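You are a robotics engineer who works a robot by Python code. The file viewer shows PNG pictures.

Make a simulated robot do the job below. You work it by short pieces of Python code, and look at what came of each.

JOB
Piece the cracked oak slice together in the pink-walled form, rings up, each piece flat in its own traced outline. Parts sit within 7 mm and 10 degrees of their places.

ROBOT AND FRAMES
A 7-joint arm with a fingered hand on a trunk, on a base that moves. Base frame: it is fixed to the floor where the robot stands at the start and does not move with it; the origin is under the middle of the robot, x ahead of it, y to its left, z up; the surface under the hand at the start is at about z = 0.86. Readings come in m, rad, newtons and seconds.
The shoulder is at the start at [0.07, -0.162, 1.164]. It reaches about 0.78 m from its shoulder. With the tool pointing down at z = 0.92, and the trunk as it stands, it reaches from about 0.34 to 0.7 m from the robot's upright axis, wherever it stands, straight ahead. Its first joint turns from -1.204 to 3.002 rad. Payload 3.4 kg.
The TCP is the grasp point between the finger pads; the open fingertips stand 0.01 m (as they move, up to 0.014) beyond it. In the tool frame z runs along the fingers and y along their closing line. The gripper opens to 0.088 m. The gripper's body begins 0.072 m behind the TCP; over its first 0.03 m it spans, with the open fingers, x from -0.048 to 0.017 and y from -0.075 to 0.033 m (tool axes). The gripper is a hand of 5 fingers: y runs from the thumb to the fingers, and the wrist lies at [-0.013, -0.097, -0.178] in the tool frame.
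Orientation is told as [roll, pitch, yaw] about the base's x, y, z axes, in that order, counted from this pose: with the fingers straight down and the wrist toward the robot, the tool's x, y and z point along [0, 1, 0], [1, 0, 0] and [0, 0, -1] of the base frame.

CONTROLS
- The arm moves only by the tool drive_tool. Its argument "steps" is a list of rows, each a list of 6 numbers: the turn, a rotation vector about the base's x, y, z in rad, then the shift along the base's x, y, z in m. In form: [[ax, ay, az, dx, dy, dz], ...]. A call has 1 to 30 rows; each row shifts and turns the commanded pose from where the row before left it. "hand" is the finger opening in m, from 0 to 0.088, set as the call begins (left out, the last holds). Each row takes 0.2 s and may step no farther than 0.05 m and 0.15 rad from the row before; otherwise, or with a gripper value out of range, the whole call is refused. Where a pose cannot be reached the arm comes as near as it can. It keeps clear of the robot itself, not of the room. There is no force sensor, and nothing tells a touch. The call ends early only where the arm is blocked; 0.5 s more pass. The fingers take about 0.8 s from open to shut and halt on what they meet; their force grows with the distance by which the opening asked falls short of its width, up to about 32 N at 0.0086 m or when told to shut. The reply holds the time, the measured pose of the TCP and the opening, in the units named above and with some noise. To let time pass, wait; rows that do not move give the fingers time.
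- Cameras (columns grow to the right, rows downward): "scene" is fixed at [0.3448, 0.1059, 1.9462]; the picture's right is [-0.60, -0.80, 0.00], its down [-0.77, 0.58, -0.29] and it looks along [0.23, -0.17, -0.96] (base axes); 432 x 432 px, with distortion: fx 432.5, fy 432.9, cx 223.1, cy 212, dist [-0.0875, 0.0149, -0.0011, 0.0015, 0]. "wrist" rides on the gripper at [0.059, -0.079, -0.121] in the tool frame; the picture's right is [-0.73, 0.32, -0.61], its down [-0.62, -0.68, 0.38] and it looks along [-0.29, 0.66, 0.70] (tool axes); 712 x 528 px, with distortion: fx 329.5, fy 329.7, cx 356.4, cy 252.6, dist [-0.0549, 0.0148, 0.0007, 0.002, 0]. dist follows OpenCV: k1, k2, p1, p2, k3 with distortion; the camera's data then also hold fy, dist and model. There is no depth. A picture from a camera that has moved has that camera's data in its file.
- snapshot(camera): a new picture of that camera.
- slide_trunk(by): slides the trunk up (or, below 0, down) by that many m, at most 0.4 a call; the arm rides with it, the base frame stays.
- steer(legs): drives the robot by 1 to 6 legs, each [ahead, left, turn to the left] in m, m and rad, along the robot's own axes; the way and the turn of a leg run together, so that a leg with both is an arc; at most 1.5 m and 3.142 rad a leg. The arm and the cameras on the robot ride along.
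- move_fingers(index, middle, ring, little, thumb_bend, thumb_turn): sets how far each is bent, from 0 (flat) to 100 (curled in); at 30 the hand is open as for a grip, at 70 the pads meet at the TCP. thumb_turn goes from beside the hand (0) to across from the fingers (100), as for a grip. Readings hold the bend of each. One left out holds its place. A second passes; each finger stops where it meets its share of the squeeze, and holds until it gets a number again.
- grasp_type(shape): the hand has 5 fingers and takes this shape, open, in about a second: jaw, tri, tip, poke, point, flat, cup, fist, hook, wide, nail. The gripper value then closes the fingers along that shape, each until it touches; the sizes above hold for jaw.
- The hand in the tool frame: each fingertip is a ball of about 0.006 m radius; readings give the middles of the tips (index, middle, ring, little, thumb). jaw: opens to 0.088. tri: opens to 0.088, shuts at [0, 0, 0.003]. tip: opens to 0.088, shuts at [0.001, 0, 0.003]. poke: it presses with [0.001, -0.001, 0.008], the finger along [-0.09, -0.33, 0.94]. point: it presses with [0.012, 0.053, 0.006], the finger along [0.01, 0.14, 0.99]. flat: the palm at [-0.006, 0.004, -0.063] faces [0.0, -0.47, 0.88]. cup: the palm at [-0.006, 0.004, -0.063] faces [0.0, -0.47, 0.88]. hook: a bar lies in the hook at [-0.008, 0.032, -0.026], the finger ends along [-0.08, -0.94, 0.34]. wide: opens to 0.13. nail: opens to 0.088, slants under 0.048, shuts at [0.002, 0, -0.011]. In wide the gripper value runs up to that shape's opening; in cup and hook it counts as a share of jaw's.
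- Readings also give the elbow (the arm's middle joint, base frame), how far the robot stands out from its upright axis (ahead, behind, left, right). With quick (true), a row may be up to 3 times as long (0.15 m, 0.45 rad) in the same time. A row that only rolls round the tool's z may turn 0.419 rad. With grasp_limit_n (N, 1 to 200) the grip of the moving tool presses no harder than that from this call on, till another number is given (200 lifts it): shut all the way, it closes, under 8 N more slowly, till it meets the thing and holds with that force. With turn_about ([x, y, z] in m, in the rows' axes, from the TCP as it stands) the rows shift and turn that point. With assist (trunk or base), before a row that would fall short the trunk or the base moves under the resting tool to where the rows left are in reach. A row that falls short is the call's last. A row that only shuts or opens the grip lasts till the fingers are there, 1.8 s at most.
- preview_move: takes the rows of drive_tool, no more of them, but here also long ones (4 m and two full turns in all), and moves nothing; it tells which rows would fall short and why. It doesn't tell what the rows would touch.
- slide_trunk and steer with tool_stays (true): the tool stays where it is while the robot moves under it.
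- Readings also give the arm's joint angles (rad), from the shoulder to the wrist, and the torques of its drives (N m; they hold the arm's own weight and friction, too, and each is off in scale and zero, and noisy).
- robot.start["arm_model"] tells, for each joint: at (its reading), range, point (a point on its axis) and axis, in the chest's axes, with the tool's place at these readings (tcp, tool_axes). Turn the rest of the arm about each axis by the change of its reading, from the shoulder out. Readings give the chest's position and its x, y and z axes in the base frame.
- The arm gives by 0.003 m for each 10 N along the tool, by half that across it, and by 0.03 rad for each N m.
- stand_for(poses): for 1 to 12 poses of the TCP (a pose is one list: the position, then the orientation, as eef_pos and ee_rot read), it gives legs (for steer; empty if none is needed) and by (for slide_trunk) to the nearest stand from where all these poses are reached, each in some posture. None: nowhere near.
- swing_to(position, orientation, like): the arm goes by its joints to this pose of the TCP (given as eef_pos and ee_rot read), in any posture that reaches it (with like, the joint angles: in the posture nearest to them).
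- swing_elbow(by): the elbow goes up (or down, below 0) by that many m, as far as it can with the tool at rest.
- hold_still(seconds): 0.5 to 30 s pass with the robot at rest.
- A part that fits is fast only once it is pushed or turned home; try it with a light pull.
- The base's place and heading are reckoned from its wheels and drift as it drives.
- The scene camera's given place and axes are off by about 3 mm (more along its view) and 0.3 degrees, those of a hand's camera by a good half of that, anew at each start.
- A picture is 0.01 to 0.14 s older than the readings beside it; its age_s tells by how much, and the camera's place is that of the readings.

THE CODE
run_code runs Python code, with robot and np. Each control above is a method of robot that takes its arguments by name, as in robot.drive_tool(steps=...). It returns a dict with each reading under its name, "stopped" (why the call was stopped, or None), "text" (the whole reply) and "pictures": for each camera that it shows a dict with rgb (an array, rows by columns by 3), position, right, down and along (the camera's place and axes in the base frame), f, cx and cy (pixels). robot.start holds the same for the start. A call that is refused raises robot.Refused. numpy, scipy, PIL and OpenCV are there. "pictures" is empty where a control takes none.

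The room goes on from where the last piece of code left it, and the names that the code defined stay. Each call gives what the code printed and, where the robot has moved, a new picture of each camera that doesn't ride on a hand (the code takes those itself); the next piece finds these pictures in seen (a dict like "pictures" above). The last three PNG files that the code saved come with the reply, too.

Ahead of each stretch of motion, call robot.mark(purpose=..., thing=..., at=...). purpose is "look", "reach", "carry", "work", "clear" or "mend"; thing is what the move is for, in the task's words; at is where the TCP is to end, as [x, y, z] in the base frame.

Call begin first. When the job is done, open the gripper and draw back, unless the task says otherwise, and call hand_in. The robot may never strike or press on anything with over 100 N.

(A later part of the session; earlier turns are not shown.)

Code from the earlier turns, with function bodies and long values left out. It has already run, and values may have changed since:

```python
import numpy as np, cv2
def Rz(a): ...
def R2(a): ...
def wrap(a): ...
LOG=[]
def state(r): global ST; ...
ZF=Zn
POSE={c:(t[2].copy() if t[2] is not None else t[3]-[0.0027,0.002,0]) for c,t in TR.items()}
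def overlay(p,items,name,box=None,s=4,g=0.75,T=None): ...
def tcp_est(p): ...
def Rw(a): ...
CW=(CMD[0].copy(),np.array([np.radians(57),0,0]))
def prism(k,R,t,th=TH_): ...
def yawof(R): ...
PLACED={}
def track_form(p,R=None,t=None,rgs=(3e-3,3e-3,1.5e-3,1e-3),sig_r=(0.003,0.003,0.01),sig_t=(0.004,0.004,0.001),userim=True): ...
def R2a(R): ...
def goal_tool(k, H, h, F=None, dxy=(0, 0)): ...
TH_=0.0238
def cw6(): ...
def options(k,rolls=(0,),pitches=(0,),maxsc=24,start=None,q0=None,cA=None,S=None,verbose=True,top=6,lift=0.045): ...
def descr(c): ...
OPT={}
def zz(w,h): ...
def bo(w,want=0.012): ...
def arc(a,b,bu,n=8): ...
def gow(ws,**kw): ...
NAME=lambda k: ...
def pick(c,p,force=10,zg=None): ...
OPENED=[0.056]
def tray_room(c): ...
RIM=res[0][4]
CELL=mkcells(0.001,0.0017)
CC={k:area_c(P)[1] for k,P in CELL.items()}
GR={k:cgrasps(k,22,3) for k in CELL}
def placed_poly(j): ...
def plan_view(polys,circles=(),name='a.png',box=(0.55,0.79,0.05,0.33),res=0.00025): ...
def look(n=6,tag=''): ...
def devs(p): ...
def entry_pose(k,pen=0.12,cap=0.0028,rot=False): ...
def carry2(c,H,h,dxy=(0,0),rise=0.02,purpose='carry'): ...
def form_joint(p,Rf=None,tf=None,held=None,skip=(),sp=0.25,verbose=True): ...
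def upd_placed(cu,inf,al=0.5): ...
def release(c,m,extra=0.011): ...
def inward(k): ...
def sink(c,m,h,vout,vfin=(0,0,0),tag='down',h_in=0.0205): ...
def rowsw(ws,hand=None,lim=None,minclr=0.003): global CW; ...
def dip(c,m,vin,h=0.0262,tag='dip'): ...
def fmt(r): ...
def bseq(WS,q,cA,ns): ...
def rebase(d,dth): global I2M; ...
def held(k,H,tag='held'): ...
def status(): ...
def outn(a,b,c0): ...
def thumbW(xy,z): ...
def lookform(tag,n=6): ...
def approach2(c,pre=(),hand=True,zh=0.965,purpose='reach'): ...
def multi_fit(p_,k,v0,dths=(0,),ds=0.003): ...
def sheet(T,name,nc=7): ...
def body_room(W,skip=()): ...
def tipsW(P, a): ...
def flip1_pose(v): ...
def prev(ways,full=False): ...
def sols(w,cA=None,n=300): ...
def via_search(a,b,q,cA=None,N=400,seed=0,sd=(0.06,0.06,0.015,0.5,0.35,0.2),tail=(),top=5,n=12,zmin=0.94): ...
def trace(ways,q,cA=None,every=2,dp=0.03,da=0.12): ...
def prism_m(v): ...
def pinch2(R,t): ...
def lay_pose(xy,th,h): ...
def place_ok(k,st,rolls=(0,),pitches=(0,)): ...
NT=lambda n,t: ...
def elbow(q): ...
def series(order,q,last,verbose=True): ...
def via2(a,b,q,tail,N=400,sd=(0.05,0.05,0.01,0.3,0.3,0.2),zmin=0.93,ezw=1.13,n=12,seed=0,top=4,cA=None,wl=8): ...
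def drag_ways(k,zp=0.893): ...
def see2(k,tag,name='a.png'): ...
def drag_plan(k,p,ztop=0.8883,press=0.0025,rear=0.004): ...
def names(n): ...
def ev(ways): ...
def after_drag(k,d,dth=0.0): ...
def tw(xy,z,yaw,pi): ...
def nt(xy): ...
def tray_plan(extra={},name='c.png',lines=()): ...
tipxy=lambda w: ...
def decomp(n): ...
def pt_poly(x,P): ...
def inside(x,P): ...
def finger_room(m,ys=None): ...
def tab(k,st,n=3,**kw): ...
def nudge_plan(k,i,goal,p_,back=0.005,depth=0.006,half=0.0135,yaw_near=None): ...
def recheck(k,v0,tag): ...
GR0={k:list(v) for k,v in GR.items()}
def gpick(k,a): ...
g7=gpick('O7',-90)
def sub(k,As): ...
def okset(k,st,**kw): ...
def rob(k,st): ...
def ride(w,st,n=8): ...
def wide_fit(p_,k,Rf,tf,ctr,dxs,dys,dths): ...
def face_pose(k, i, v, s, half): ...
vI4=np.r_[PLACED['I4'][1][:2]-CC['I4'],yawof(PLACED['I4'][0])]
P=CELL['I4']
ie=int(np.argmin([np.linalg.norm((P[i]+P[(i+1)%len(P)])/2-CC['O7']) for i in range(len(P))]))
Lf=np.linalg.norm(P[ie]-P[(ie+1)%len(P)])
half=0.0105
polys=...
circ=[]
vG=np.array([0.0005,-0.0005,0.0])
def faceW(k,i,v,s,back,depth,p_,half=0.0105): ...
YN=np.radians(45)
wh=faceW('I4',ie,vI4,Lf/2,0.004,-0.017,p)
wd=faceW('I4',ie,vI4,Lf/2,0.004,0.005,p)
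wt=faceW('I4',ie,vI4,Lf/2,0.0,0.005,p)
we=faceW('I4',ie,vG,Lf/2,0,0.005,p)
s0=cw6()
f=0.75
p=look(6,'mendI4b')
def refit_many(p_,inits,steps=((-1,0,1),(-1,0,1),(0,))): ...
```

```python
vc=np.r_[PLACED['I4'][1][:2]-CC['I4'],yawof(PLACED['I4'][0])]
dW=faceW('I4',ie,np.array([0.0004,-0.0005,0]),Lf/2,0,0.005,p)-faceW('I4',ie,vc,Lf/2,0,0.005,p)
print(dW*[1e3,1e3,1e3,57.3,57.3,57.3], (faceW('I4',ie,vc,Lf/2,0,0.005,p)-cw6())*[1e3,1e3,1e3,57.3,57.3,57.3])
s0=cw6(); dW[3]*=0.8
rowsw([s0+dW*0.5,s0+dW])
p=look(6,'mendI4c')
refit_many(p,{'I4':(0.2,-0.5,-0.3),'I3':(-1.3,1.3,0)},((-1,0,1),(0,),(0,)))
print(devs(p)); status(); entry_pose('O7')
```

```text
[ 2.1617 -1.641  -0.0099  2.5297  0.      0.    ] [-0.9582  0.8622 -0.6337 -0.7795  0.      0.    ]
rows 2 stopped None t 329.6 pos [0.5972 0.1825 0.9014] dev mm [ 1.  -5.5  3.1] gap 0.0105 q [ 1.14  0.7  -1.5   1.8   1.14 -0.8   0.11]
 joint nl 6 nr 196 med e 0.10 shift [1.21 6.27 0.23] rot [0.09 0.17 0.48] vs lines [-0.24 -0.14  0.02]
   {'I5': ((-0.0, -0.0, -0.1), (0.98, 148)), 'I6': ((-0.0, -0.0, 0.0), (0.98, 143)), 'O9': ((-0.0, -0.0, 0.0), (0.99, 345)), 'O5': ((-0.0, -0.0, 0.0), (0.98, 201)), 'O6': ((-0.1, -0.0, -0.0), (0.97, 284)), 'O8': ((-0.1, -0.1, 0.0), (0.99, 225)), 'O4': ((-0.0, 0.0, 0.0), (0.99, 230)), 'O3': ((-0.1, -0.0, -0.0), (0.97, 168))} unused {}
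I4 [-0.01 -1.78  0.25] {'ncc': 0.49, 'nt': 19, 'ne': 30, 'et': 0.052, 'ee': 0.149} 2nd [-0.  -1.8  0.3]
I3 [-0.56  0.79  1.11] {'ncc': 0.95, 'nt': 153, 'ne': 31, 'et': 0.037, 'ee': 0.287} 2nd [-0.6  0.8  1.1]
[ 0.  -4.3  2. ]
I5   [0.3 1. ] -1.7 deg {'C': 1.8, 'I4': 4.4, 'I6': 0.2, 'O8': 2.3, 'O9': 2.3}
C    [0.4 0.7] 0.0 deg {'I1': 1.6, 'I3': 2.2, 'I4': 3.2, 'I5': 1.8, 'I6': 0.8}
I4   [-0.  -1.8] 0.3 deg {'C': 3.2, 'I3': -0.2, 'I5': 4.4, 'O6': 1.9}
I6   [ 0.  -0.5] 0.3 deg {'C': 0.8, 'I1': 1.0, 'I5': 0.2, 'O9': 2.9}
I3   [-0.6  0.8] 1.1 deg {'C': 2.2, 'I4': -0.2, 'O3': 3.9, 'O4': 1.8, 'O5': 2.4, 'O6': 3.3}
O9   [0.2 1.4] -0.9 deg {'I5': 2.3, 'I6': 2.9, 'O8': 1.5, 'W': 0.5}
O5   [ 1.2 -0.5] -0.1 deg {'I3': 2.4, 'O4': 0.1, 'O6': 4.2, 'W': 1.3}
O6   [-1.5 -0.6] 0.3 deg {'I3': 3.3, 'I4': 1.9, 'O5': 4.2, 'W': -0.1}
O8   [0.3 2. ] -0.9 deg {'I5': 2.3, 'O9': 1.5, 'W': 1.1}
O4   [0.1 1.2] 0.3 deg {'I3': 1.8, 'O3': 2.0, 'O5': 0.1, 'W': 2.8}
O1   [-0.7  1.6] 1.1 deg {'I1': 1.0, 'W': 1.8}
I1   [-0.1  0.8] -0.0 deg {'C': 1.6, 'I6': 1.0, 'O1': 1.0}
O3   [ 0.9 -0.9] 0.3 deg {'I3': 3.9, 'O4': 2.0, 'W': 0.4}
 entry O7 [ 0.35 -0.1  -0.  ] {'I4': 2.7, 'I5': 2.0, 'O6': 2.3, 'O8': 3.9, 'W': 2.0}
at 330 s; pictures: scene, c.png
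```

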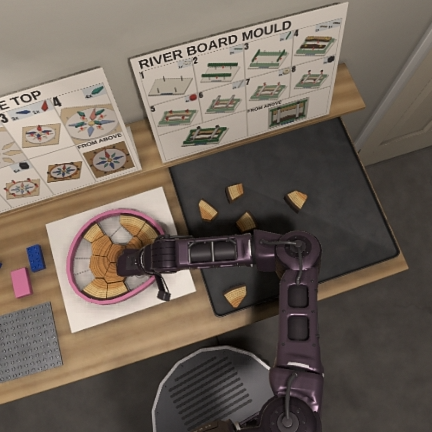

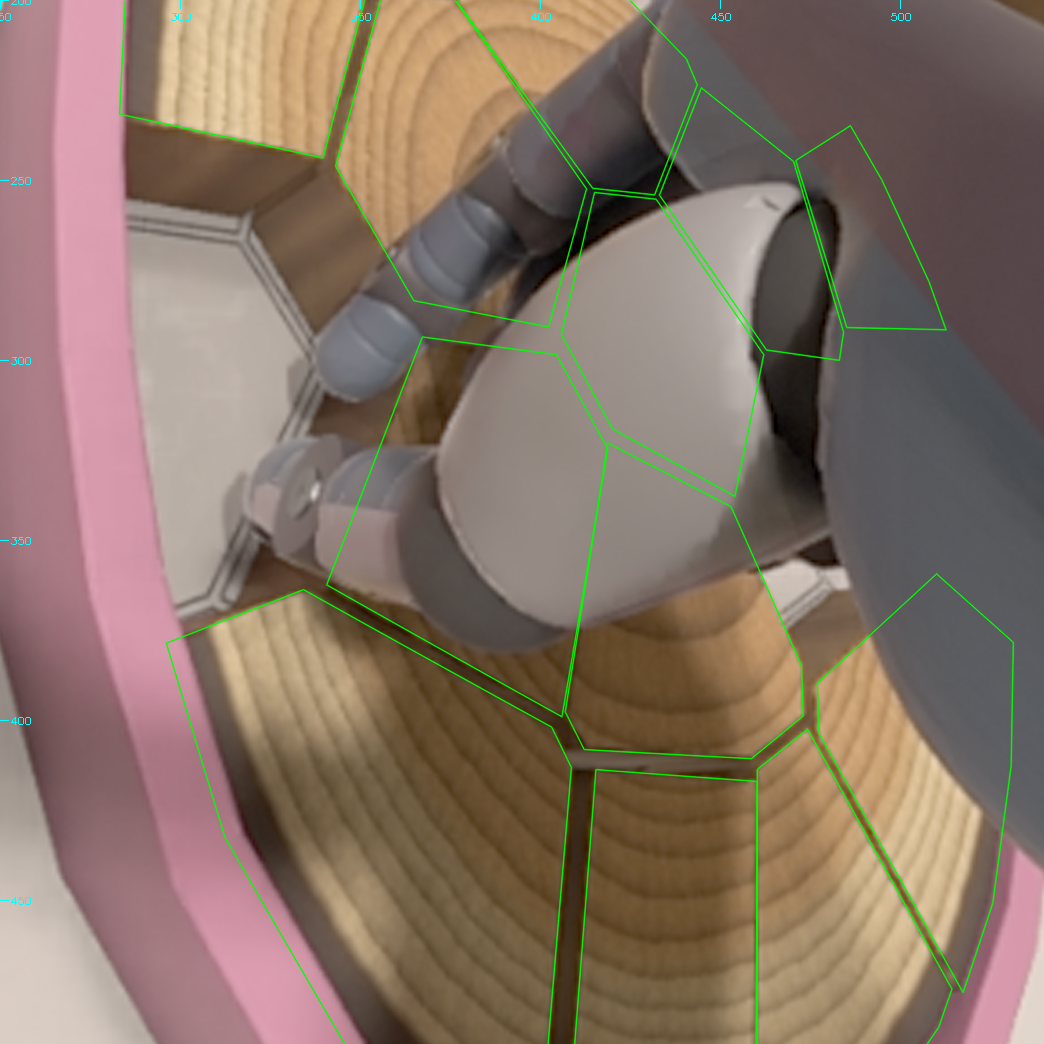

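```python
x_,e_,n_=face_pose('I4',ie,vG,Lf/2,0.01)
s0=cw6(); b0=s0+np.r_[n_*0.003,0.002,0,0,0]; b1=zz(b0,s0[2]+0.026)
GR['O7']=[g7]
o=options('O7',start=b1,rolls=(-4,0,4),pitches=(-4,0,4),verbose=False)
GR['O7']=GR0['O7']
for c_ in o: descr(c_)
c=o[0]; print(c['q2'])
```

```text
O7  ok  pick   16 place  -90 ro   0 pi   0 bu 1 dev  8 sc 13 s  5 w 53 drop 2 clr  39 mar 0.05 trav  5.6 err   0   0 cost 28.6 ['O6', 'O8', 'W']
O7  ok  pick   16 place  -90 ro   0 pi   0 bu 0 dev  8 sc 13 s  5 w 53 drop 2 clr  39 mar 0.05 trav  5.8 err   0   0 cost 28.7 ['O6', 'O8', 'W']
O7  ok  pick   16 place  -90 ro  -4 pi   0 bu 1 dev  8 sc 13 s  5 w 53 drop 2 clr  40 mar 0.05 trav  5.5 err   0   0 cost 29.7 ['O6', 'O8', 'W']
O7  ok  pick   16 place  -90 ro  -4 pi   0 bu 0 dev  8 sc 13 s  5 w 53 drop 2 clr  40 mar 0.05 trav  5.6 err   0   0 cost 29.8 ['O6', 'O8', 'W']
O7  ok  pick   16 place  -90 ro   0 pi   4 bu 1 dev  8 sc 13 s  5 w 53 drop 2 clr  35 mar 0.05 trav  5.3 err   0   0 cost 31.6 ['O6', 'O8', 'W']
O7  ok  pick   16 place  -90 ro   0 pi   4 bu 0 dev  8 sc 13 s  5 w 53 drop 2 clr  35 mar 0.05 trav  5.5 err   0   0 cost 31.7 ['O6', 'O8', 'W']
O7  ok  pick   16 place  -90 ro   0 pi  -4 bu 1 dev  8 sc 13 s  5 w 53 drop 2 clr  41 mar 0.05 trav  6.0 err   0   0 cost 32.1 ['O6', 'O8', 'W']
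O7  ok  pick   16 place  -90 ro   0 pi  -4 bu 0 dev  8 sc 13 s  5 w 53 drop 2 clr  41 mar 0.05 trav  6.2 err   0   0 cost 32.2 ['O6', 'O8', 'W']
O7  ok  pick   16 place  -90 ro  -4 pi   4 bu 1 dev  8 sc 13 s  5 w 53 drop 2 clr  38 mar 0.05 trav  5.2 err   0   0 cost 32.7 ['O6', 'O8', 'W']
O7  ok  pick   16 place  -90 ro  -4 pi   4 bu 0 dev  8 sc 13 s  5 w 53 drop 2 clr  38 mar 0.05 trav  5.3 err   0   0 cost 32.8 ['O6', 'O8', 'W']
O7  BAD pick   16 place  -90 ro  -4 pi  -4 bu 1 dev  8 sc 13 s  5 w 53 drop 2 clr  43 mar 0.05 trav  5.9 err   0   2 cost 135.3 ['O6', 'O8', 'W']
O7  BAD pick   16 place  -90 ro  -4 pi  -4 bu 0 dev  8 sc 13 s  5 w 53 drop 2 clr  43 mar 0.05 trav  6.1 err   0   2 cost 135.5 ['O6', 'O8', 'W']
O7  BAD pick   16 place  -90 ro   4 pi   0 bu 1 dev  8 sc 13 s  5 w 53 drop 2 clr  36 mar 0.05 trav  6.1 err   0   7 cost 137.5 ['O6', 'O8', 'W']
O7  BAD pick   16 place  -90 ro   4 pi   0 bu 0 dev  8 sc 13 s  5 w 53 drop 2 clr  36 mar 0.05 trav  6.3 err   0   7 cost 137.6 ['O6', 'O8', 'W']
O7  BAD pick   16 place  -90 ro   4 pi   4 bu 1 dev  8 sc 13 s  5 w 53 drop 2 clr  33 mar 0.05 trav  5.8 err   0   7 cost 140.0 ['O6', 'O8', 'W']
O7  BAD pick   16 place  -90 ro   4 pi   4 bu 0 dev  8 sc 13 s  5 w 53 drop 2 clr  33 mar 0.05 trav  6.0 err   0   7 cost 140.1 ['O6', 'O8', 'W']
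O7  BAD pick   16 place  -90 ro   4 pi  -4 bu 1 dev  8 sc 13 s  5 w 53 drop 2 clr  39 mar 0.05 trav  6.5 err   0   8 cost 141.1 ['O6', 'O8', 'W']
O7  BAD pick   16 place  -90 ro   4 pi  -4 bu 0 dev  8 sc 13 s  5 w 53 drop 2 clr  39 mar 0.05 trav  6.6 err   0   8 cost 141.2 ['O6', 'O8', 'W']
[ 1.7777 -0.1458 -2.4746  1.5     1.7676 -1.3103  2.9076]
at 330 s; pictures: none, as the robot has not moved
```

```python
c=[x for x in o if x['ok'] and x['roll']==-4 and x['pitch']==0 and x['bulge']==1][0]
robot.mark(purpose='clear',thing=NAME('I4'),at=[float(x) for x in b1[:3]])
gow([b0,b1],v0=0.004,blend=0.003,v_end=0.012,acc=0.008)
p=lookform('afterI4'); 
p,u,fr=approach2(c)
print(tray_room(c),devs(p),ST['finger_gap'])
```

```text
rows 3 stopped None t 330.7 pos [0.5947 0.1845 0.9274] dev mm [ 0.9 -5.4  3.1] rot dev [ 0.006  0.003 -0.006] gap 0.0105 q [ 1.18  0.71 -1.48  1.86  1.16 -0.85  0.14]
 joint nl 9 nr 217 med e 0.10 shift [ 2.2   4.57 -0.16] rot [-0.07  0.16  0.39] vs lines [-0.09 -0.07  0.06]
   {'I5': ((0.0, 0.0, -0.1), (0.99, 169)), 'I4': ((0.0, -0.3, 0.1), (0.79, 86)), 'I6': ((-0.0, -0.0, 0.0), (0.98, 145)), 'I3': ((-0.0, 0.0, -0.0), (0.97, 142)), 'O9': ((0.0, -0.0, -0.0), (0.99, 345)), 'O5': ((-0.0, -0.0, 0.0), (0.99, 217)), 'O6': ((-0.1, 0.0, -0.1), (0.95, 293)), 'O8': ((0.0, -0.0, -0.0), (0.99, 225)), 'O4': ((-0.1, 0.0, 0.0), (0.99, 230)), 'O3': ((-0.1, -0.1, -0.2), (0.98, 349))} unused {'C': (0.32, 1), 'O1': (0.61, 6)}
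rows 9 stopped None t 332.9 pos [ 0.6261 -0.0635  0.9674] dev mm [-0.4 -6.1  2.4] rot dev [ 0.008 -0.002 -0.006] gap 0.071 q [ 1.21  1.12 -1.36  1.72  1.18 -0.85  0.25]
 prism [0.02 0.56] deg -0.01 grow -0.56 fit 0.69 0.16
seen O7 [ 0.6268 -0.0547  1.8556] moved mm [ 3.  -0.7] deg 0.1 fit 1.00 0.14 free z 0.8871 bark -0.7
(np.float64(0.028390077743210257), 'O10') [-0.9 -6.2  1.3] 0.071
at 333 s; pictures: scene, c.png, a.png
```

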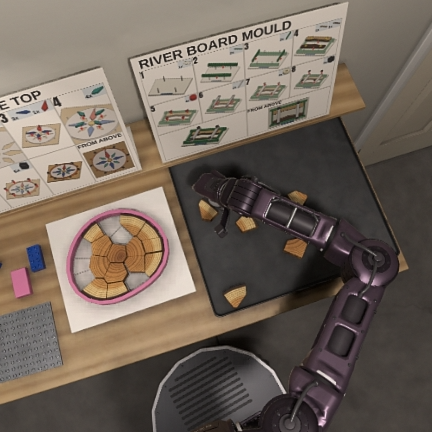

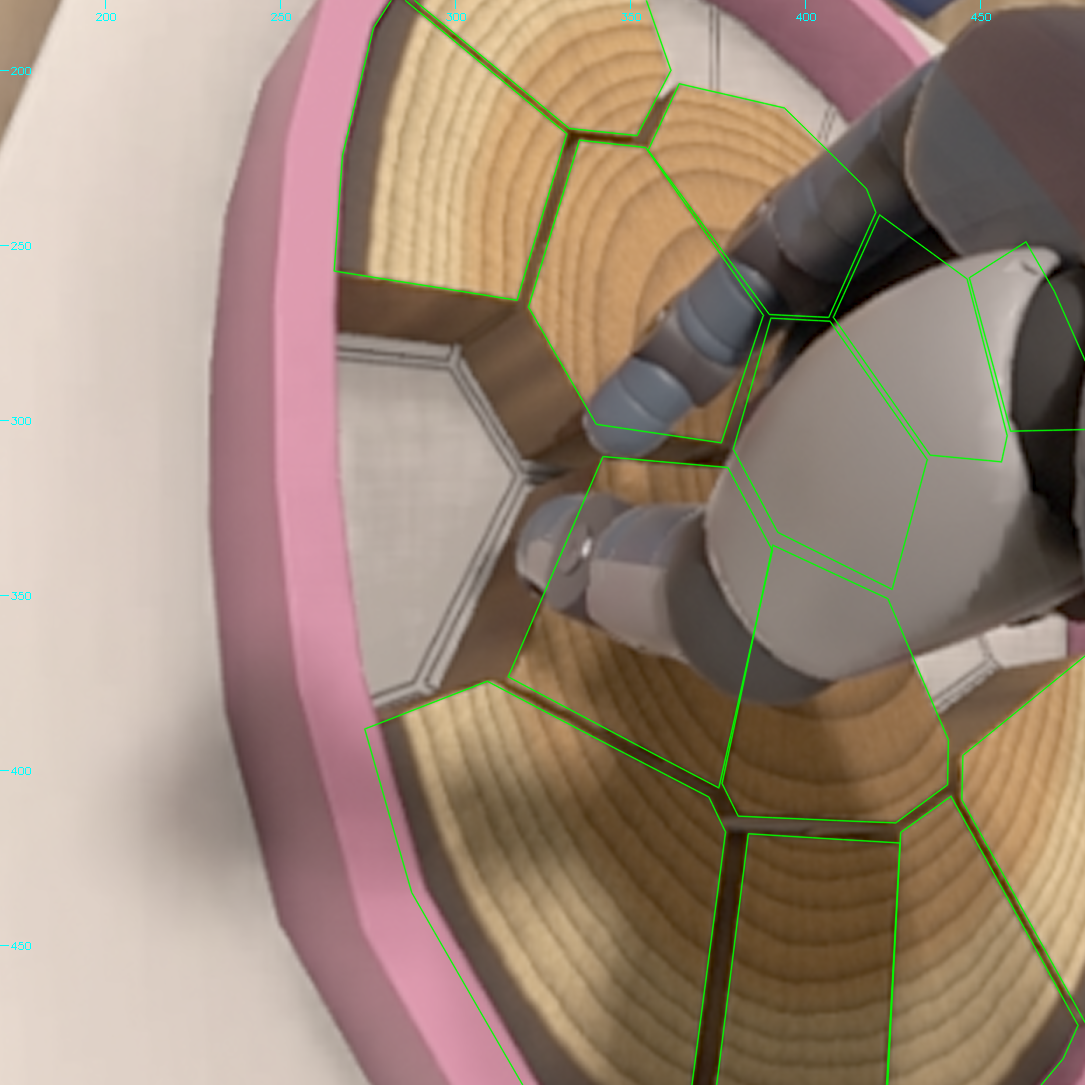

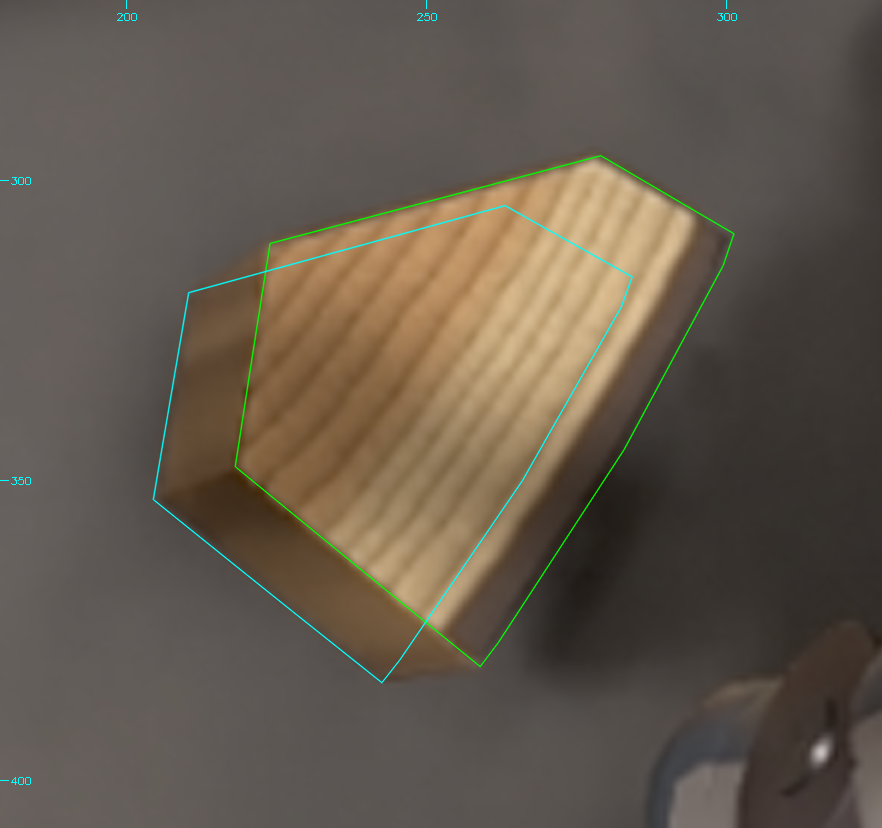

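```python
CW=(CW[0]+np.array([0,-0.0042,0]),CW[1])
H=pick(c,p,force=4,d=0.008)
def com(H): return ((H[1]+H[0]@np.array([0,0,-TH_/2]))*1e3).round(1)
print(com(H),c['w'])
```

```text
rows 5 stopped None t 334.2 pos [ 0.63   -0.0576  0.885 ] dev mm [-0.2 -1.2  2.3] rot dev [ 0.006 -0.003 -0.007] gap 0.071 q [ 1.08  1.04 -1.44  1.59  1.06 -0.66  0.29]
grip t 335.8 None gap 0.0516 index [-0.0003  0.0308  0.0037] thumb [-0.0007 -0.0311  0.0031] bend [46.0, 95.0, 96.0, 97.0, 47.0, 100.0] pos [0.63, -0.0575, 0.8852]
 held {'ncc': 0.96, 'nt': 233, 'ne': 37, 'et': 0.03, 'ee': 0.095, 'sd': array([6.88, 5.04, 2.75, 0.35, 0.13, 0.4 ])} moved mm [ 1.4 -0.6  0.1] deg -0.6 tilt [0.28 0.45] depth mm [7.5 7.5]
[ 3.7 -1.   7.5] 0.053462420928543586
at 336 s; pictures: scene, b.png
```

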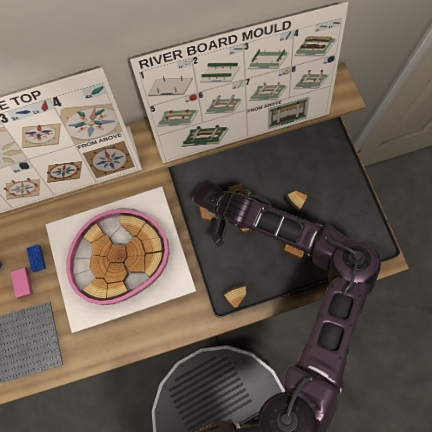

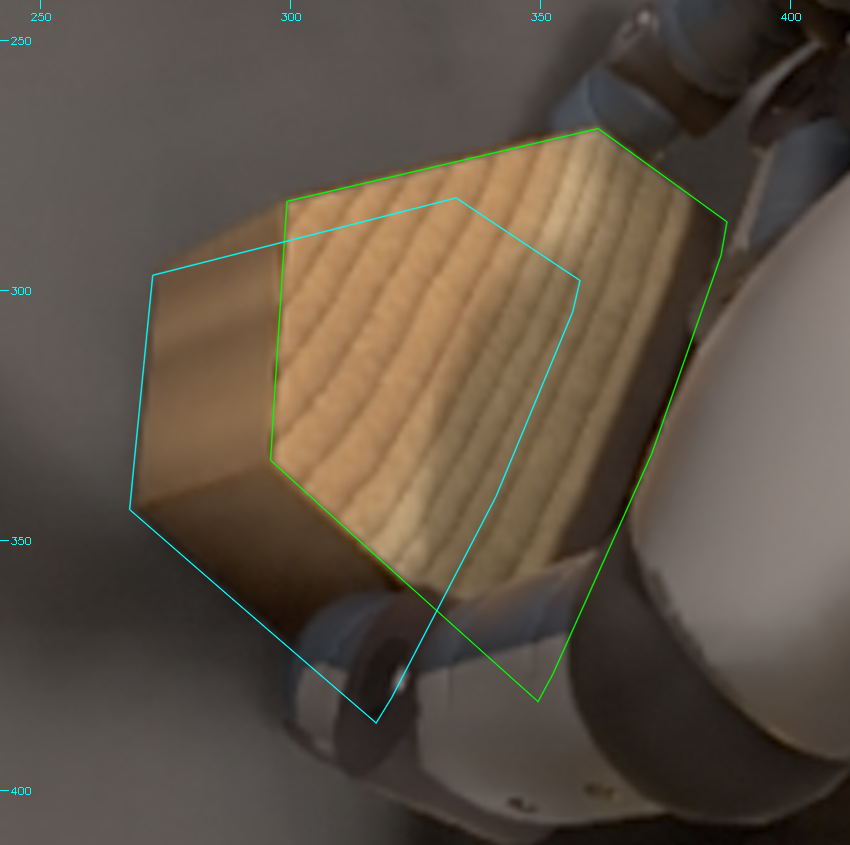

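```python
def tips_on(k,H):
    P=CELL[k]-CC[k]
    for nm,x in (('index',ST['fingertips'][0]),('thumb',ST['fingertips'][4])):
        l=H[0].T@(np.array(x)-H[1]); a=P;b=np.roll(P,-1,0);e=b-a; L_=np.linalg.norm(e,axis=1)
        s=((l[:2]-a)*e).sum(1)/L_; d=np.linalg.norm(a+np.clip(s/L_,0,1)[:,None]*e-l[:2],axis=1); i=d.argmin()
        print(nm,(l*1e3).round(1),'edge',i,'at %.1f of %.1f, dist %.1f'%(s[i]*1e3,L_[i]*1e3,d[i]*1e3))
tips_on('O7',H)
v=entry_pose('O7')
def carry_ways(c,H,h,dxy,rise=0.02):
    k=c['k']; pg,Rg=goal_tool(k,H,h,dxy=np.array(dxy)); ag=R2a(Rg); ag[0]=c['wb'][3]+wrap(ag[0]-c['wb'][3])
    wb=np.r_[pg-[0,0,0.0018],ag]; s0=cw6(); la=bo(zz(s0,0.932)); hb=bo(zz(wb,wb[2]+rise))
    return [zz(s0,max(0.912,s0[2]+0.005)),la]+arc(la,hb,c['bulge'])+[zz(wb,wb[2]+0.007),wb]
ws=carry_ways(c,H,0.033,v[:2]); print(ws[-1],np.degrees(ws[-1][3:]))
tail=[zz(ws[-1],ws[-1][2]-0.016)]
r_=ev(ws+tail); print(fmt(r_),r_[0]); print(prev(ws+tail))
```

```text
index [ -3.8 -31.7  -7.5] edge 0 at 13.2 of 18.9, dist 3.7
thumb [-4.2 30.2 -7.5] edge 3 at 21.2 of 31.6, dist 5.3
 entry O7 [ 0.34 -0.09  0.01] {'I4': 2.7, 'I5': 2.0, 'O6': 2.3, 'O8': 3.9, 'W': 2.0}
[ 0.5815  0.192   0.9289 -1.5639 -0.0534 -0.0097] [-89.6053  -3.0623  -0.5584]
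e  0 c 39 m0.05 tr 4.5 ez1.14 [ 1.8233 -0.1883 -2.4928  1.453   1.8817 -1.3264  2.7996]
None
at 336 s; pictures: scene
```

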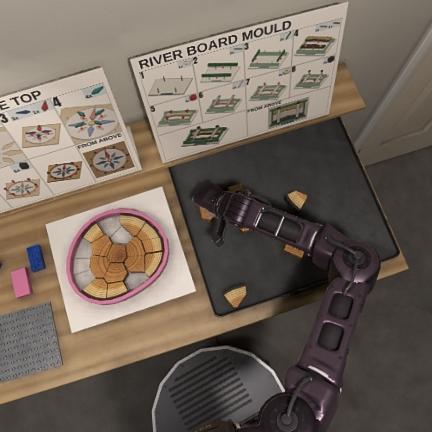

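```python
m=carry2(c,H,0.033,v[:2]+inward('O7')*0.0006)
print(com(m[5]))
```

```text
rows 19 stopped None t 340.8 pos [0.5816 0.1892 0.9312] dev mm [-0.5 -2.8  2.3] rot dev [ 0.002 -0.003 -0.007] gap 0.0513 q [ 1.84 -0.13 -2.41  1.5   1.84 -1.4   2.82]
 joint nl 7 nr 141 med e 0.15 shift [1.96 5.4  0.93] rot [-0.21 -0.24  0.48] vs lines [ 0.09  0.01 -0.04]
   {'I5': ((-0.0, 0.0, -0.1), (0.98, 285)), 'C': ((-0.0, -0.1, -0.1), (0.98, 248)), 'I4': ((0.1, -0.2, 0.2), (0.99, 220)), 'I6': ((-0.1, -0.0, -0.0), (0.99, 253)), 'I3': ((0.2, 0.0, -0.0), (0.99, 236)), 'O9': ((0.0, 0.1, -0.2), (0.99, 227)), 'O5': ((0.1, 0.0, -0.0), (0.98, 220)), 'O6': ((0.0, 0.1, -0.0), (0.97, 242)), 'O8': ((-0.0, 0.1, -0.0), (0.98, 220)), 'O4': ((0.0, -0.1, -0.1), (0.99, 230)), 'I1': ((-0.0, -0.2, -0.0), (0.97, 203)), 'O3': ((0.1, -0.1, -0.1), (0.99, 353))} unused {'O1': (0.98, 8)}
 piece {'ncc': 0.98, 'nt': 230, 'ne': 36, 'et': 0.025, 'ee': 0.285} slip [ 0.55 -0.17  0.41] [ 0.39 -2.39  0.17]
 piece vs cell mm [ 0.17 -0.15 32.49] deg [ 0.55  2.14 -0.72]
 gap 0.0513 depth [7.  7.5] dev [-1.3  0.   2.2]
 gaps now {'I4': 3.5, 'I5': 3.0, 'O6': 2.6, 'O8': 4.1, 'W': 0.7}
[ 3.8 -1.2  8. ]
at 341 s; pictures: scene, c.png
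```

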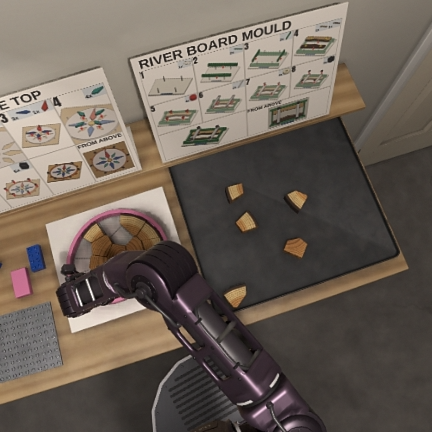

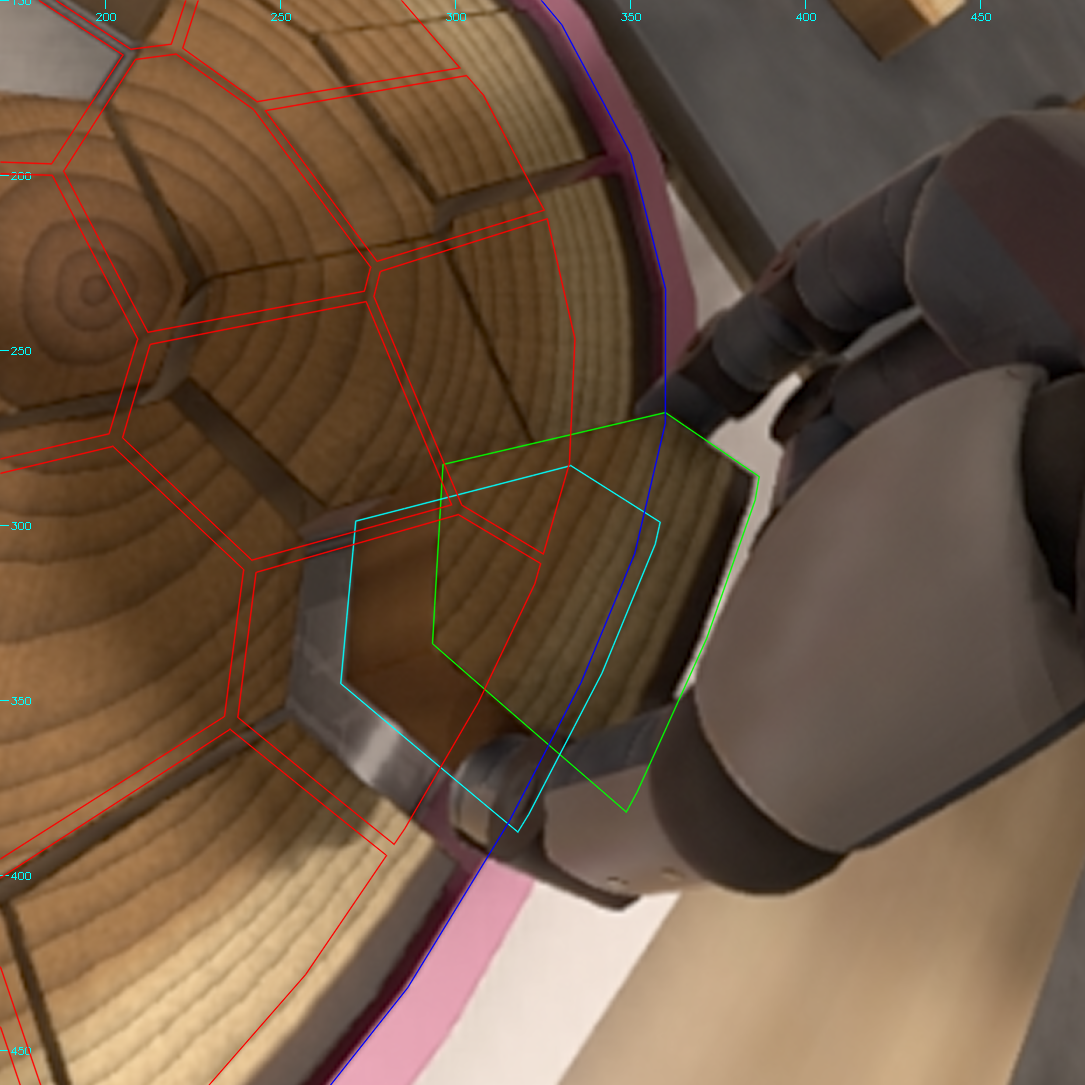

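```python
v=entry_pose('O7')
m=dip(c,m,v[:2]+inward('O7')*0.0006,h=0.0262)
finger_room(m,[0.038])
```

```text
entry O7 [ 0.32 -0.07 -0.  ] {'I4': 2.8, 'I5': 2.0, 'O6': 2.3, 'O8': 3.9, 'W': 2.0}
 move mm [ 0.9 -0.1 -6.4] deg [ 0.7  2.1 -0.6]
rows 3 stopped None t 341.8 pos [0.583  0.1901 0.926 ] dev mm [-0.  -1.8  3.5] gap 0.0513 q [ 1.81 -0.13 -2.4   1.5   1.78 -1.41  2.87]
 joint nl 7 nr 140 med e 0.17 shift [2.2  4.56 0.24] rot [-0.19 -0.14  0.48] vs lines [ 0.1  -0.08 -0.04]
   {'I5': ((-0.0, -0.0, -0.0), (0.98, 285)), 'C': ((0.0, -0.1, -0.1), (0.99, 248)), 'I4': ((0.1, -0.1, 0.0), (0.98, 210)), 'I6': ((-0.0, -0.0, -0.1), (0.99, 263)), 'I3': ((0.1, 0.0, -0.0), (0.99, 236)), 'O9': ((0.0, 0.0, -0.1), (0.99, 216)), 'O5': ((0.0, 0.0, -0.0), (0.98, 220)), 'O6': ((0.0, 0.0, -0.1), (0.96, 232)), 'O8': ((-0.0, 0.0, 0.0), (0.98, 222)), 'O4': ((0.0, -0.0, -0.0), (0.99, 230)), 'I1': ((0.0, -0.1, -0.0), (0.98, 212)), 'O3': ((0.1, -0.1, -0.1), (0.99, 353))} unused {'O1': (0.98, 14)}
 piece {'ncc': 0.98, 'nt': 231, 'ne': 34, 'et': 0.021, 'ee': 0.283} slip [ 0.1  -0.01 -0.2 ] [-0.3   0.11 -0.17]
 piece vs cell mm [ 1.45 -0.18 27.49] deg [-0.51  0.21 -0.05]
 gaps now {'I4': 1.8, 'I5': 1.2, 'O6': 1.8, 'O8': 4.2, 'W': 3.0}
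 dev [-0.6 -0.9  2.8] depth [7.4 7.5] [47.0, 98.0, 99.0, 100.0, 47.0, 100.0]
index 0 [580.3 155.6 922.5] O6 -8.8 wall 9.6 | index 0.02 [580.7 150.  942.6] O6 -18.0 wall 5.5 | 
thumb 0 [579.8 217.5 921.9] O8 -6.8 wall 6.7 | thumb 0.02 [580.2 223.9 941.8] O8 -16.8 wall 2.4 | 
index38 0 [580.6 148.4 922.9] O6 -15.9 wall 8.8 | index38 0.02 [581.  142.8 943. ] O6 -23.9 wall 4.7 | 
thumb38 0 [580.5 224.4 921.9] O8 -13.7 wall 6.2 | thumb38 0.02 [580.9 230.8 941.7] O8 -20.4 wall 1.9 |
at 342 s; pictures: scene, c.png
```

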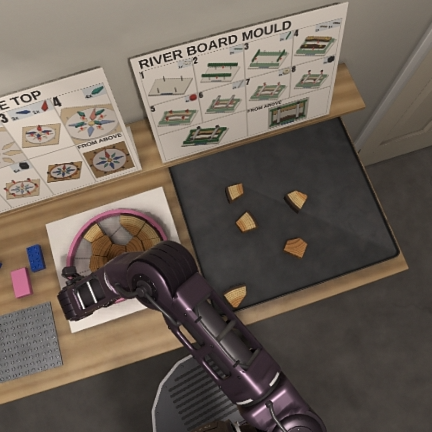

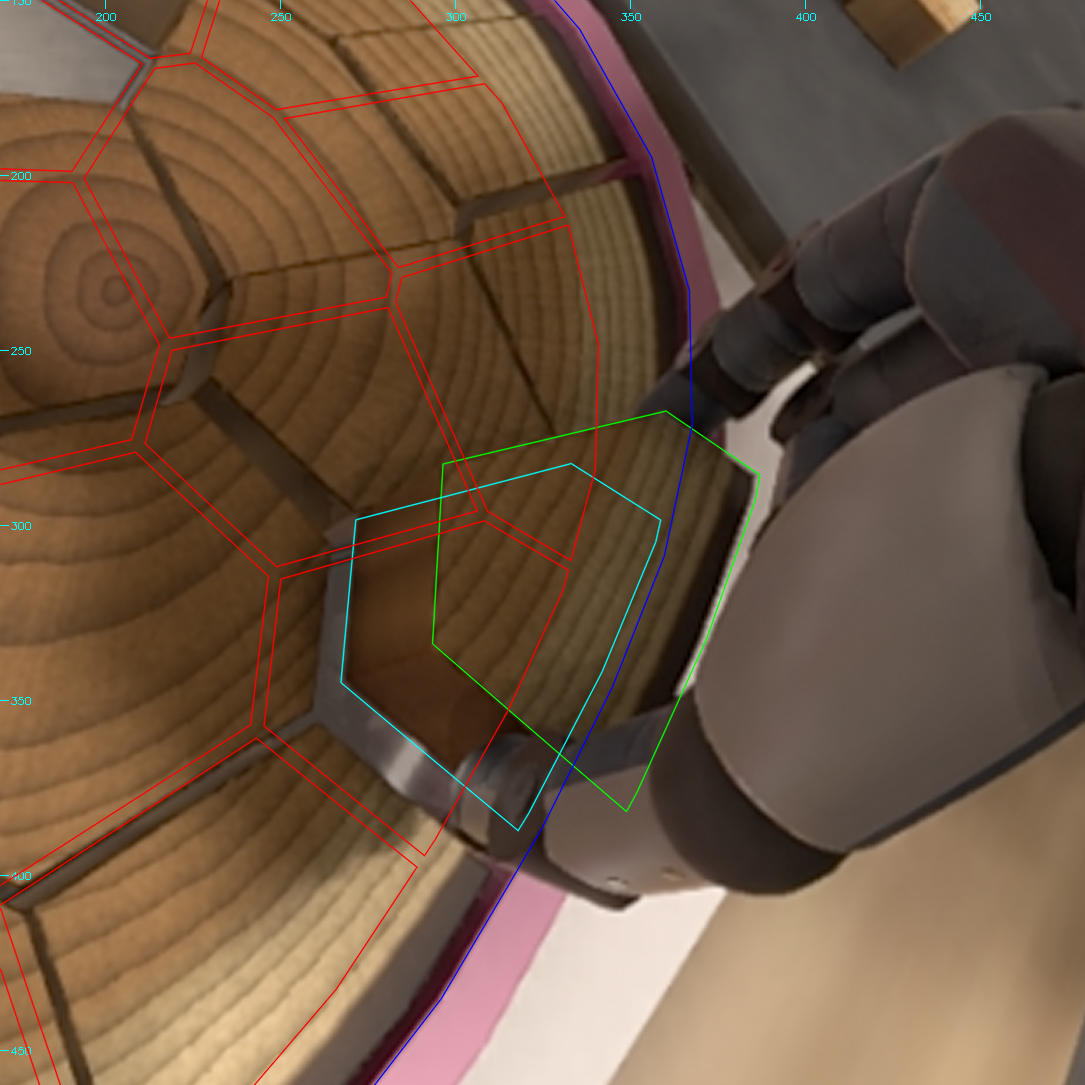

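```python
m=sink(c,m,0.0165,np.array([0.0005,0.0002,0]),np.array([0.0003,0.0003,0]))
```

```text
move mm [-0.9  0.4  0. ] [ -1.1   0.5 -11. ] deg [0.  0.2 0.5]
rows 4 stopped None t 343.1 pos [0.5816 0.1915 0.915 ] dev mm [-0.3 -0.8  3.5] gap 0.0516 q [ 1.78 -0.12 -2.39  1.49  1.74 -1.41  2.88]
 joint nl 7 nr 120 med e 0.20 shift [3.11 4.73 0.63] rot [-0.16 -0.11  0.52] vs lines [ 0.06 -0.27 -0.21]
   {'I5': ((-0.0, -0.0, 0.0), (0.98, 280)), 'C': ((0.0, -0.0, -0.1), (0.99, 248)), 'I4': ((0.1, -0.2, 0.1), (0.97, 230)), 'I6': ((0.0, -0.0, -0.0), (0.99, 254)), 'I3': ((0.1, -0.0, 0.0), (0.99, 236)), 'O9': ((0.0, 0.0, -0.1), (0.99, 204)), 'O5': ((-0.0, 0.0, 0.0), (0.98, 220)), 'O6': ((0.0, 0.0, -0.1), (0.96, 241)), 'O8': ((0.0, 0.0, 0.0), (0.98, 215)), 'O4': ((0.0, 0.0, -0.0), (0.99, 230)), 'I1': ((0.0, -0.1, 0.0), (0.97, 206)), 'O3': ((0.0, -0.0, -0.1), (0.99, 353))} unused {'O1': (0.98, 9)}
 piece {'ncc': 0.98, 'nt': 233, 'ne': 36, 'et': 0.026, 'ee': 0.171} slip [-0.34  0.23  0.61] [ 0.07 -0.63 -0.52]
 piece vs cell mm [ 0.1  -0.21 15.33] deg [0.01 0.64 0.41]
 gaps now {'I4': 3.3, 'I5': 2.5, 'O6': 2.0, 'O8': 4.1, 'W': 1.4}
 dev [ 0.5 -1.1  2.7] depth [6.8 6.3] [47.0, 98.0, 100.0, 100.0, 47.0, 100.0]
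at 343 s; pictures: scene, c.png
```

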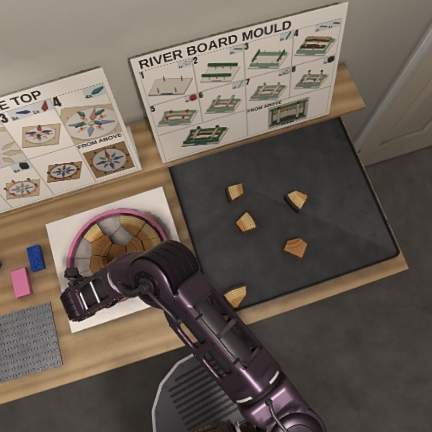

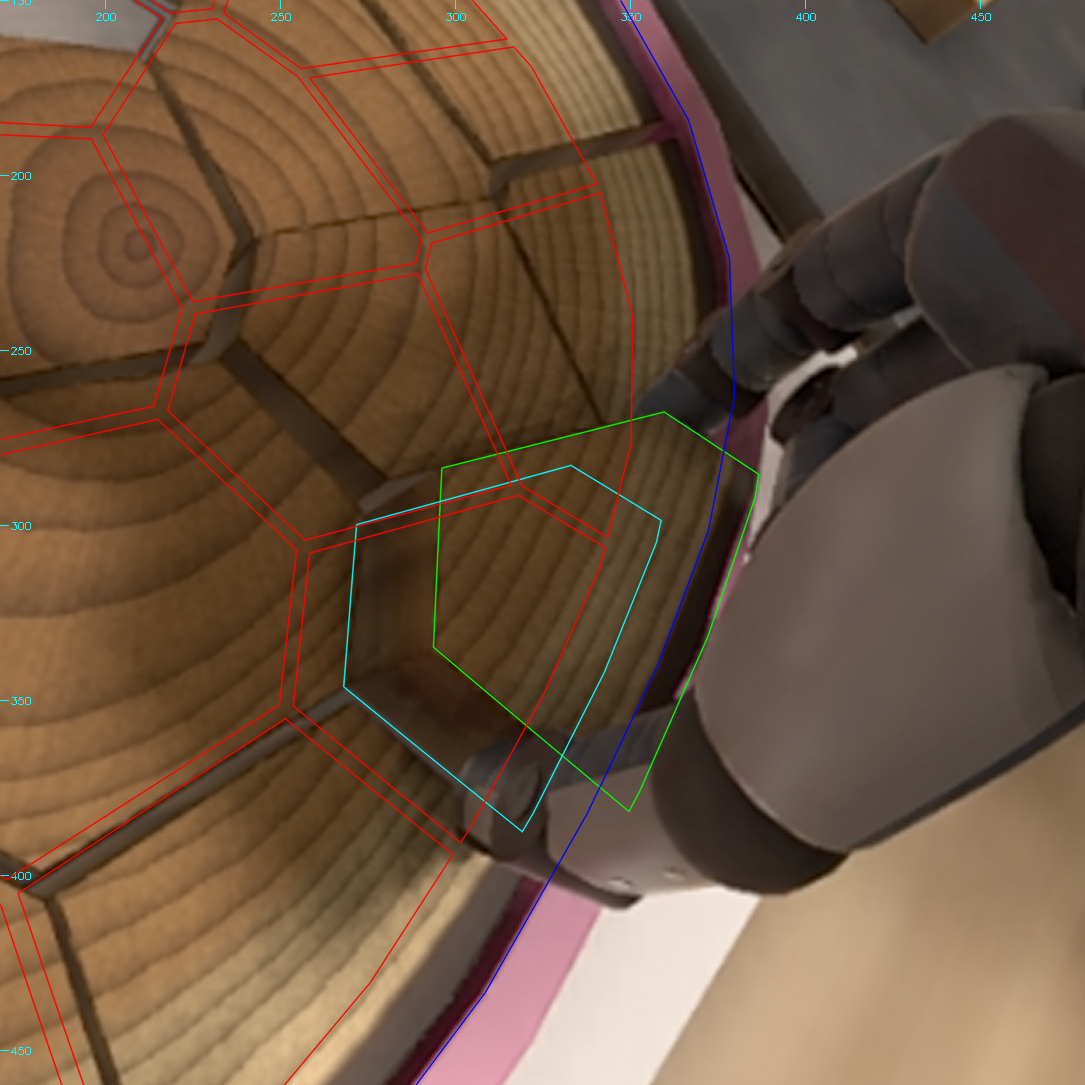

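```python
p=release(c,m)
```

```text
grip t 344.4 None gap 0.0685 index [-0.0001  0.0376  0.0039] thumb [ 0.0006 -0.0389  0.0028] bend [40.0, 93.0, 95.0, 97.0, 38.0, 100.0] pos [0.5817, 0.1914, 0.9153]
 joint nl 7 nr 134 med e 0.19 shift [3.1  4.75 0.63] rot [-0.17 -0.09  0.52] vs lines [ 0.11 -0.42 -0.08]
   {'I5': ((0.0, 0.0, -0.0), (0.98, 285)), 'C': ((0.0, -0.0, -0.1), (0.99, 248)), 'I4': ((0.1, -0.2, 0.2), (0.98, 233)), 'I6': ((0.0, -0.0, -0.1), (0.99, 254)), 'I3': ((0.1, 0.0, 0.1), (0.99, 236)), 'O9': ((0.0, 0.0, -0.1), (0.99, 204)), 'O5': ((0.0, 0.0, -0.0), (0.98, 220)), 'O6': ((0.0, 0.1, 0.0), (0.96, 260)), 'O8': ((0.0, 0.0, 0.0), (0.98, 203)), 'O4': ((0.0, 0.0, -0.0), (0.98, 230)), 'I1': ((0.0, -0.1, -0.0), (0.98, 209)), 'O3': ((0.0, -0.0, -0.1), (0.99, 353))} unused {'O1': (0.98, 9)}
 flat fit {'ncc': 0.97, 'nt': 241, 'ne': 38, 'et': 0.09, 'ee': 0.154}
 piece vs cell mm [-1.31 -1.62  0.14] deg [0.01 0.05 0.2 ]
 free fit {'ncc': 0.98, 'nt': 242, 'ne': 36, 'et': 0.02, 'ee': 0.158}
 piece vs cell mm [-1.19 -1.46  0.33] deg [ 0.98  1.41 -0.03]
 lies at [-1.31 -1.62] deg 0.20 {'I4': 3.3, 'I5': 4.2, 'O6': 0.9, 'O8': 5.7, 'W': 0.2}
at 344 s; pictures: scene, d.png
```

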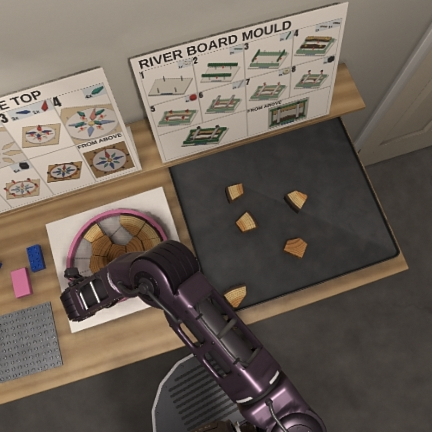

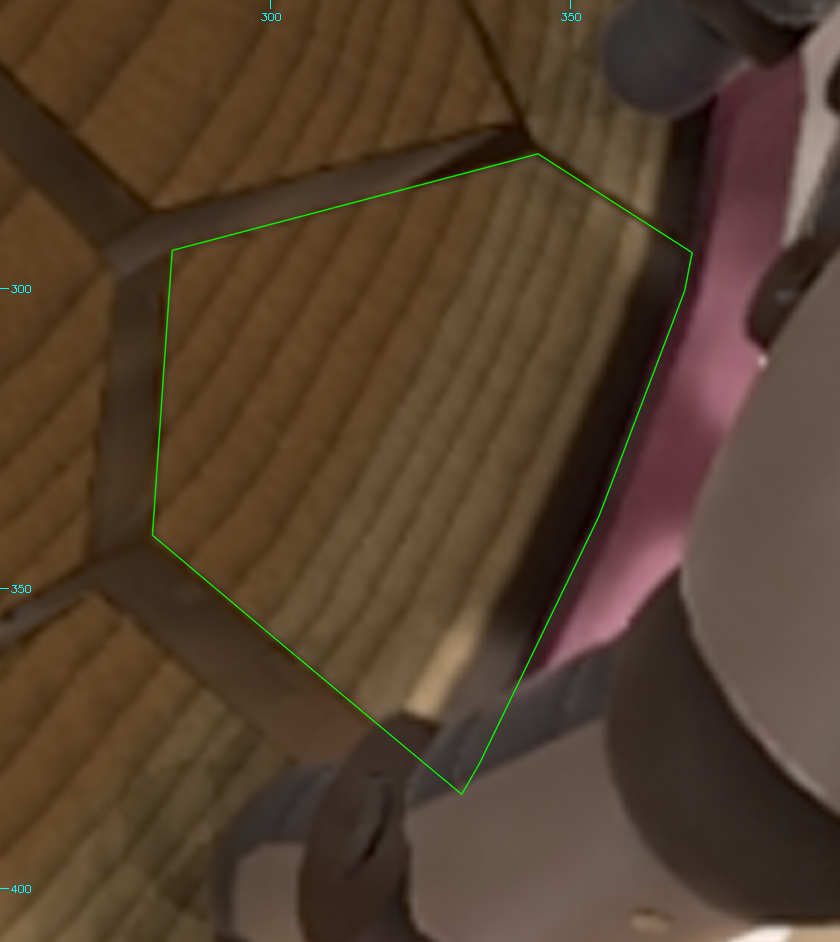

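```python
for k in ['O12','O11']:
    OPT[k]=options(k,maxsc=22)
print((CELL['O12']-CC['O12']).round(4),CC['O12'],np.degrees(POSE['O12'][2]))
for a in (-54,51,-129): 
    g=gpick('O12',a); print(a,g['mid']-CC['O12'],g['b1']-CC['O12'],g['b2']-CC['O12'],g['m'])
GR['O12']=sub('O12',[48,51,54,57,60]); o=options('O12',rolls=(-10,0,10),pitches=(-10,0,10),top=3); GR['O12']=GR0['O12']
```

```text
O12 ok  pick    4 place  -54 ro   0 pi   0 bu 0 dev 17 sc 17 s  0 w 44 drop 1 clr  54 mar 0.05 trav 12.0 err   0   0 cost 35.4 ['O1', 'O11']
O11 ok  pick   -9 place  -27 ro   0 pi   0 bu 1 dev  9 sc  9 s  0 w 33 drop 0 clr   6 mar 0.05 trav  6.1 err   0   0 cost 18.7 ['O10', 'O12']
O11 ok  pick   69 place   51 ro   0 pi   0 bu 0 dev  4 sc  4 s  0 w 44 drop 2 clr   6 mar 0.05 trav 10.7 err   1   0 cost 23.1 ['I6', 'W']
[[-0.0014  0.0328]
 [-0.0286 -0.0039]
 [-0.0278 -0.0097]
 [-0.0013 -0.0242]
 [ 0.0296 -0.0133]
 [ 0.0263 -0.0048]
 [ 0.0125  0.0175]] [0.7294 0.2499] 58.251190976769614
-54 [-0.0009 -0.0017] [ 0.0157 -0.0245] [-0.0176  0.0211] 0.015966106739652083
51 [-0.0011  0.0003] [0.0165 0.0221] [-0.0186 -0.0216] 0.013765993343589559
-129 [-0.0011  0.0003] [-0.0186 -0.0216] [0.0165 0.0221] 0.013765993343589559
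O12 BAD pick  115 place   57 ro   0 pi  10 bu 0 dev 14 sc 14 s  0 w 43 drop 2 clr  35 mar 0.05 trav 11.8 err  43  34 cost 185.2 ['I1', 'W']
at 344 s; pictures: none, as the robot has not moved
```

```python
for q in LOG:
    if q['tag'].startswith('closed'):
        k=q['tag'][6:]
        if k not in CELL or k=='I2': continue
        yaw=yawof(tcp_est(q)[1]@Rw([0,0,0]).T)
        a=np.degrees(wrap(yaw-POSE[k][2])); g=min(GR0[k],key=lambda g:abs(wrap(np.radians(g['a']-a))))
        print(k,q['r']['time'],'a %.0f'%a,'g',g['a'],'dev %.0f s %.0f w %.0f m %.0f'%(g['dev'],g['s']*1e3,g['w']*1e3,g['m']*1e3),q['r']['finger_gap'])
print([ (q['tag'],q['r']['time']) for q in LOG if 'r' in q and 55<q['r']['time']<76])
```

```text
C 13.9 a 24 g 24 dev 8 s 3 w 45 m 8 0.0394
I4 41.7 a 144 g 144 dev 3 s -0 w 38 m 16 0.0338
I5 61.8 a 30 g 30 dev 4 s -0 w 47 m 10 0.0424
I5 72.0 a 38 g 39 dev 13 s -0 w 48 m 8 0.0434
C 79.6 a 4 g 12 dev 20 s -2 w 47 m 8 0.0404
I4 88.5 a 53 g 63 dev 19 s -0 w 46 m 10 0.0342
I6 99.7 a -42 g -42 dev 5 s 4 w 53 m 9 0.0507
I3 116.0 a 69 g 69 dev 6 s -0 w 40 m 13 0.0353
O9 131.9 a 138 g 138 dev 7 s -0 w 50 m 9 0.046
O5 148.7 a 150 g 150 dev 2 s -0 w 33 m 21 0.0325
O6 165.7 a 48 g 48 dev 8 s -4 w 43 m 11 0.0382
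O8 179.2 a -21 g -21 dev 6 s -0 w 36 m 17 0.0306
O4 195.5 a -82 g -81 dev 1 s -6 w 47 m 7 0.0418
O1 214.4 a 3 g 3 dev 9 s -0 w 40 m 18 0.0344
I1 292.9 a 72 g 72 dev 11 s -6 w 49 m 8 0.049
O3 310.5 a 35 g 36 dev 15 s -0 w 61 m 10 0.0574
O7 335.8 a -90 g -90 dev 8 s 7 w 53 m 8 0.0516
[('preI5', 58.8), ('closedI5', 61.8), ('hoverI5', 66.2), ('downI5', 67.6), ('after', 67.6), ('reI5', 69.8), ('closedI5', 72.0), ('lowI5', 73.9), ('openI5', 75.3)]
at 344 s; pictures: none, as the robot has not moved
```

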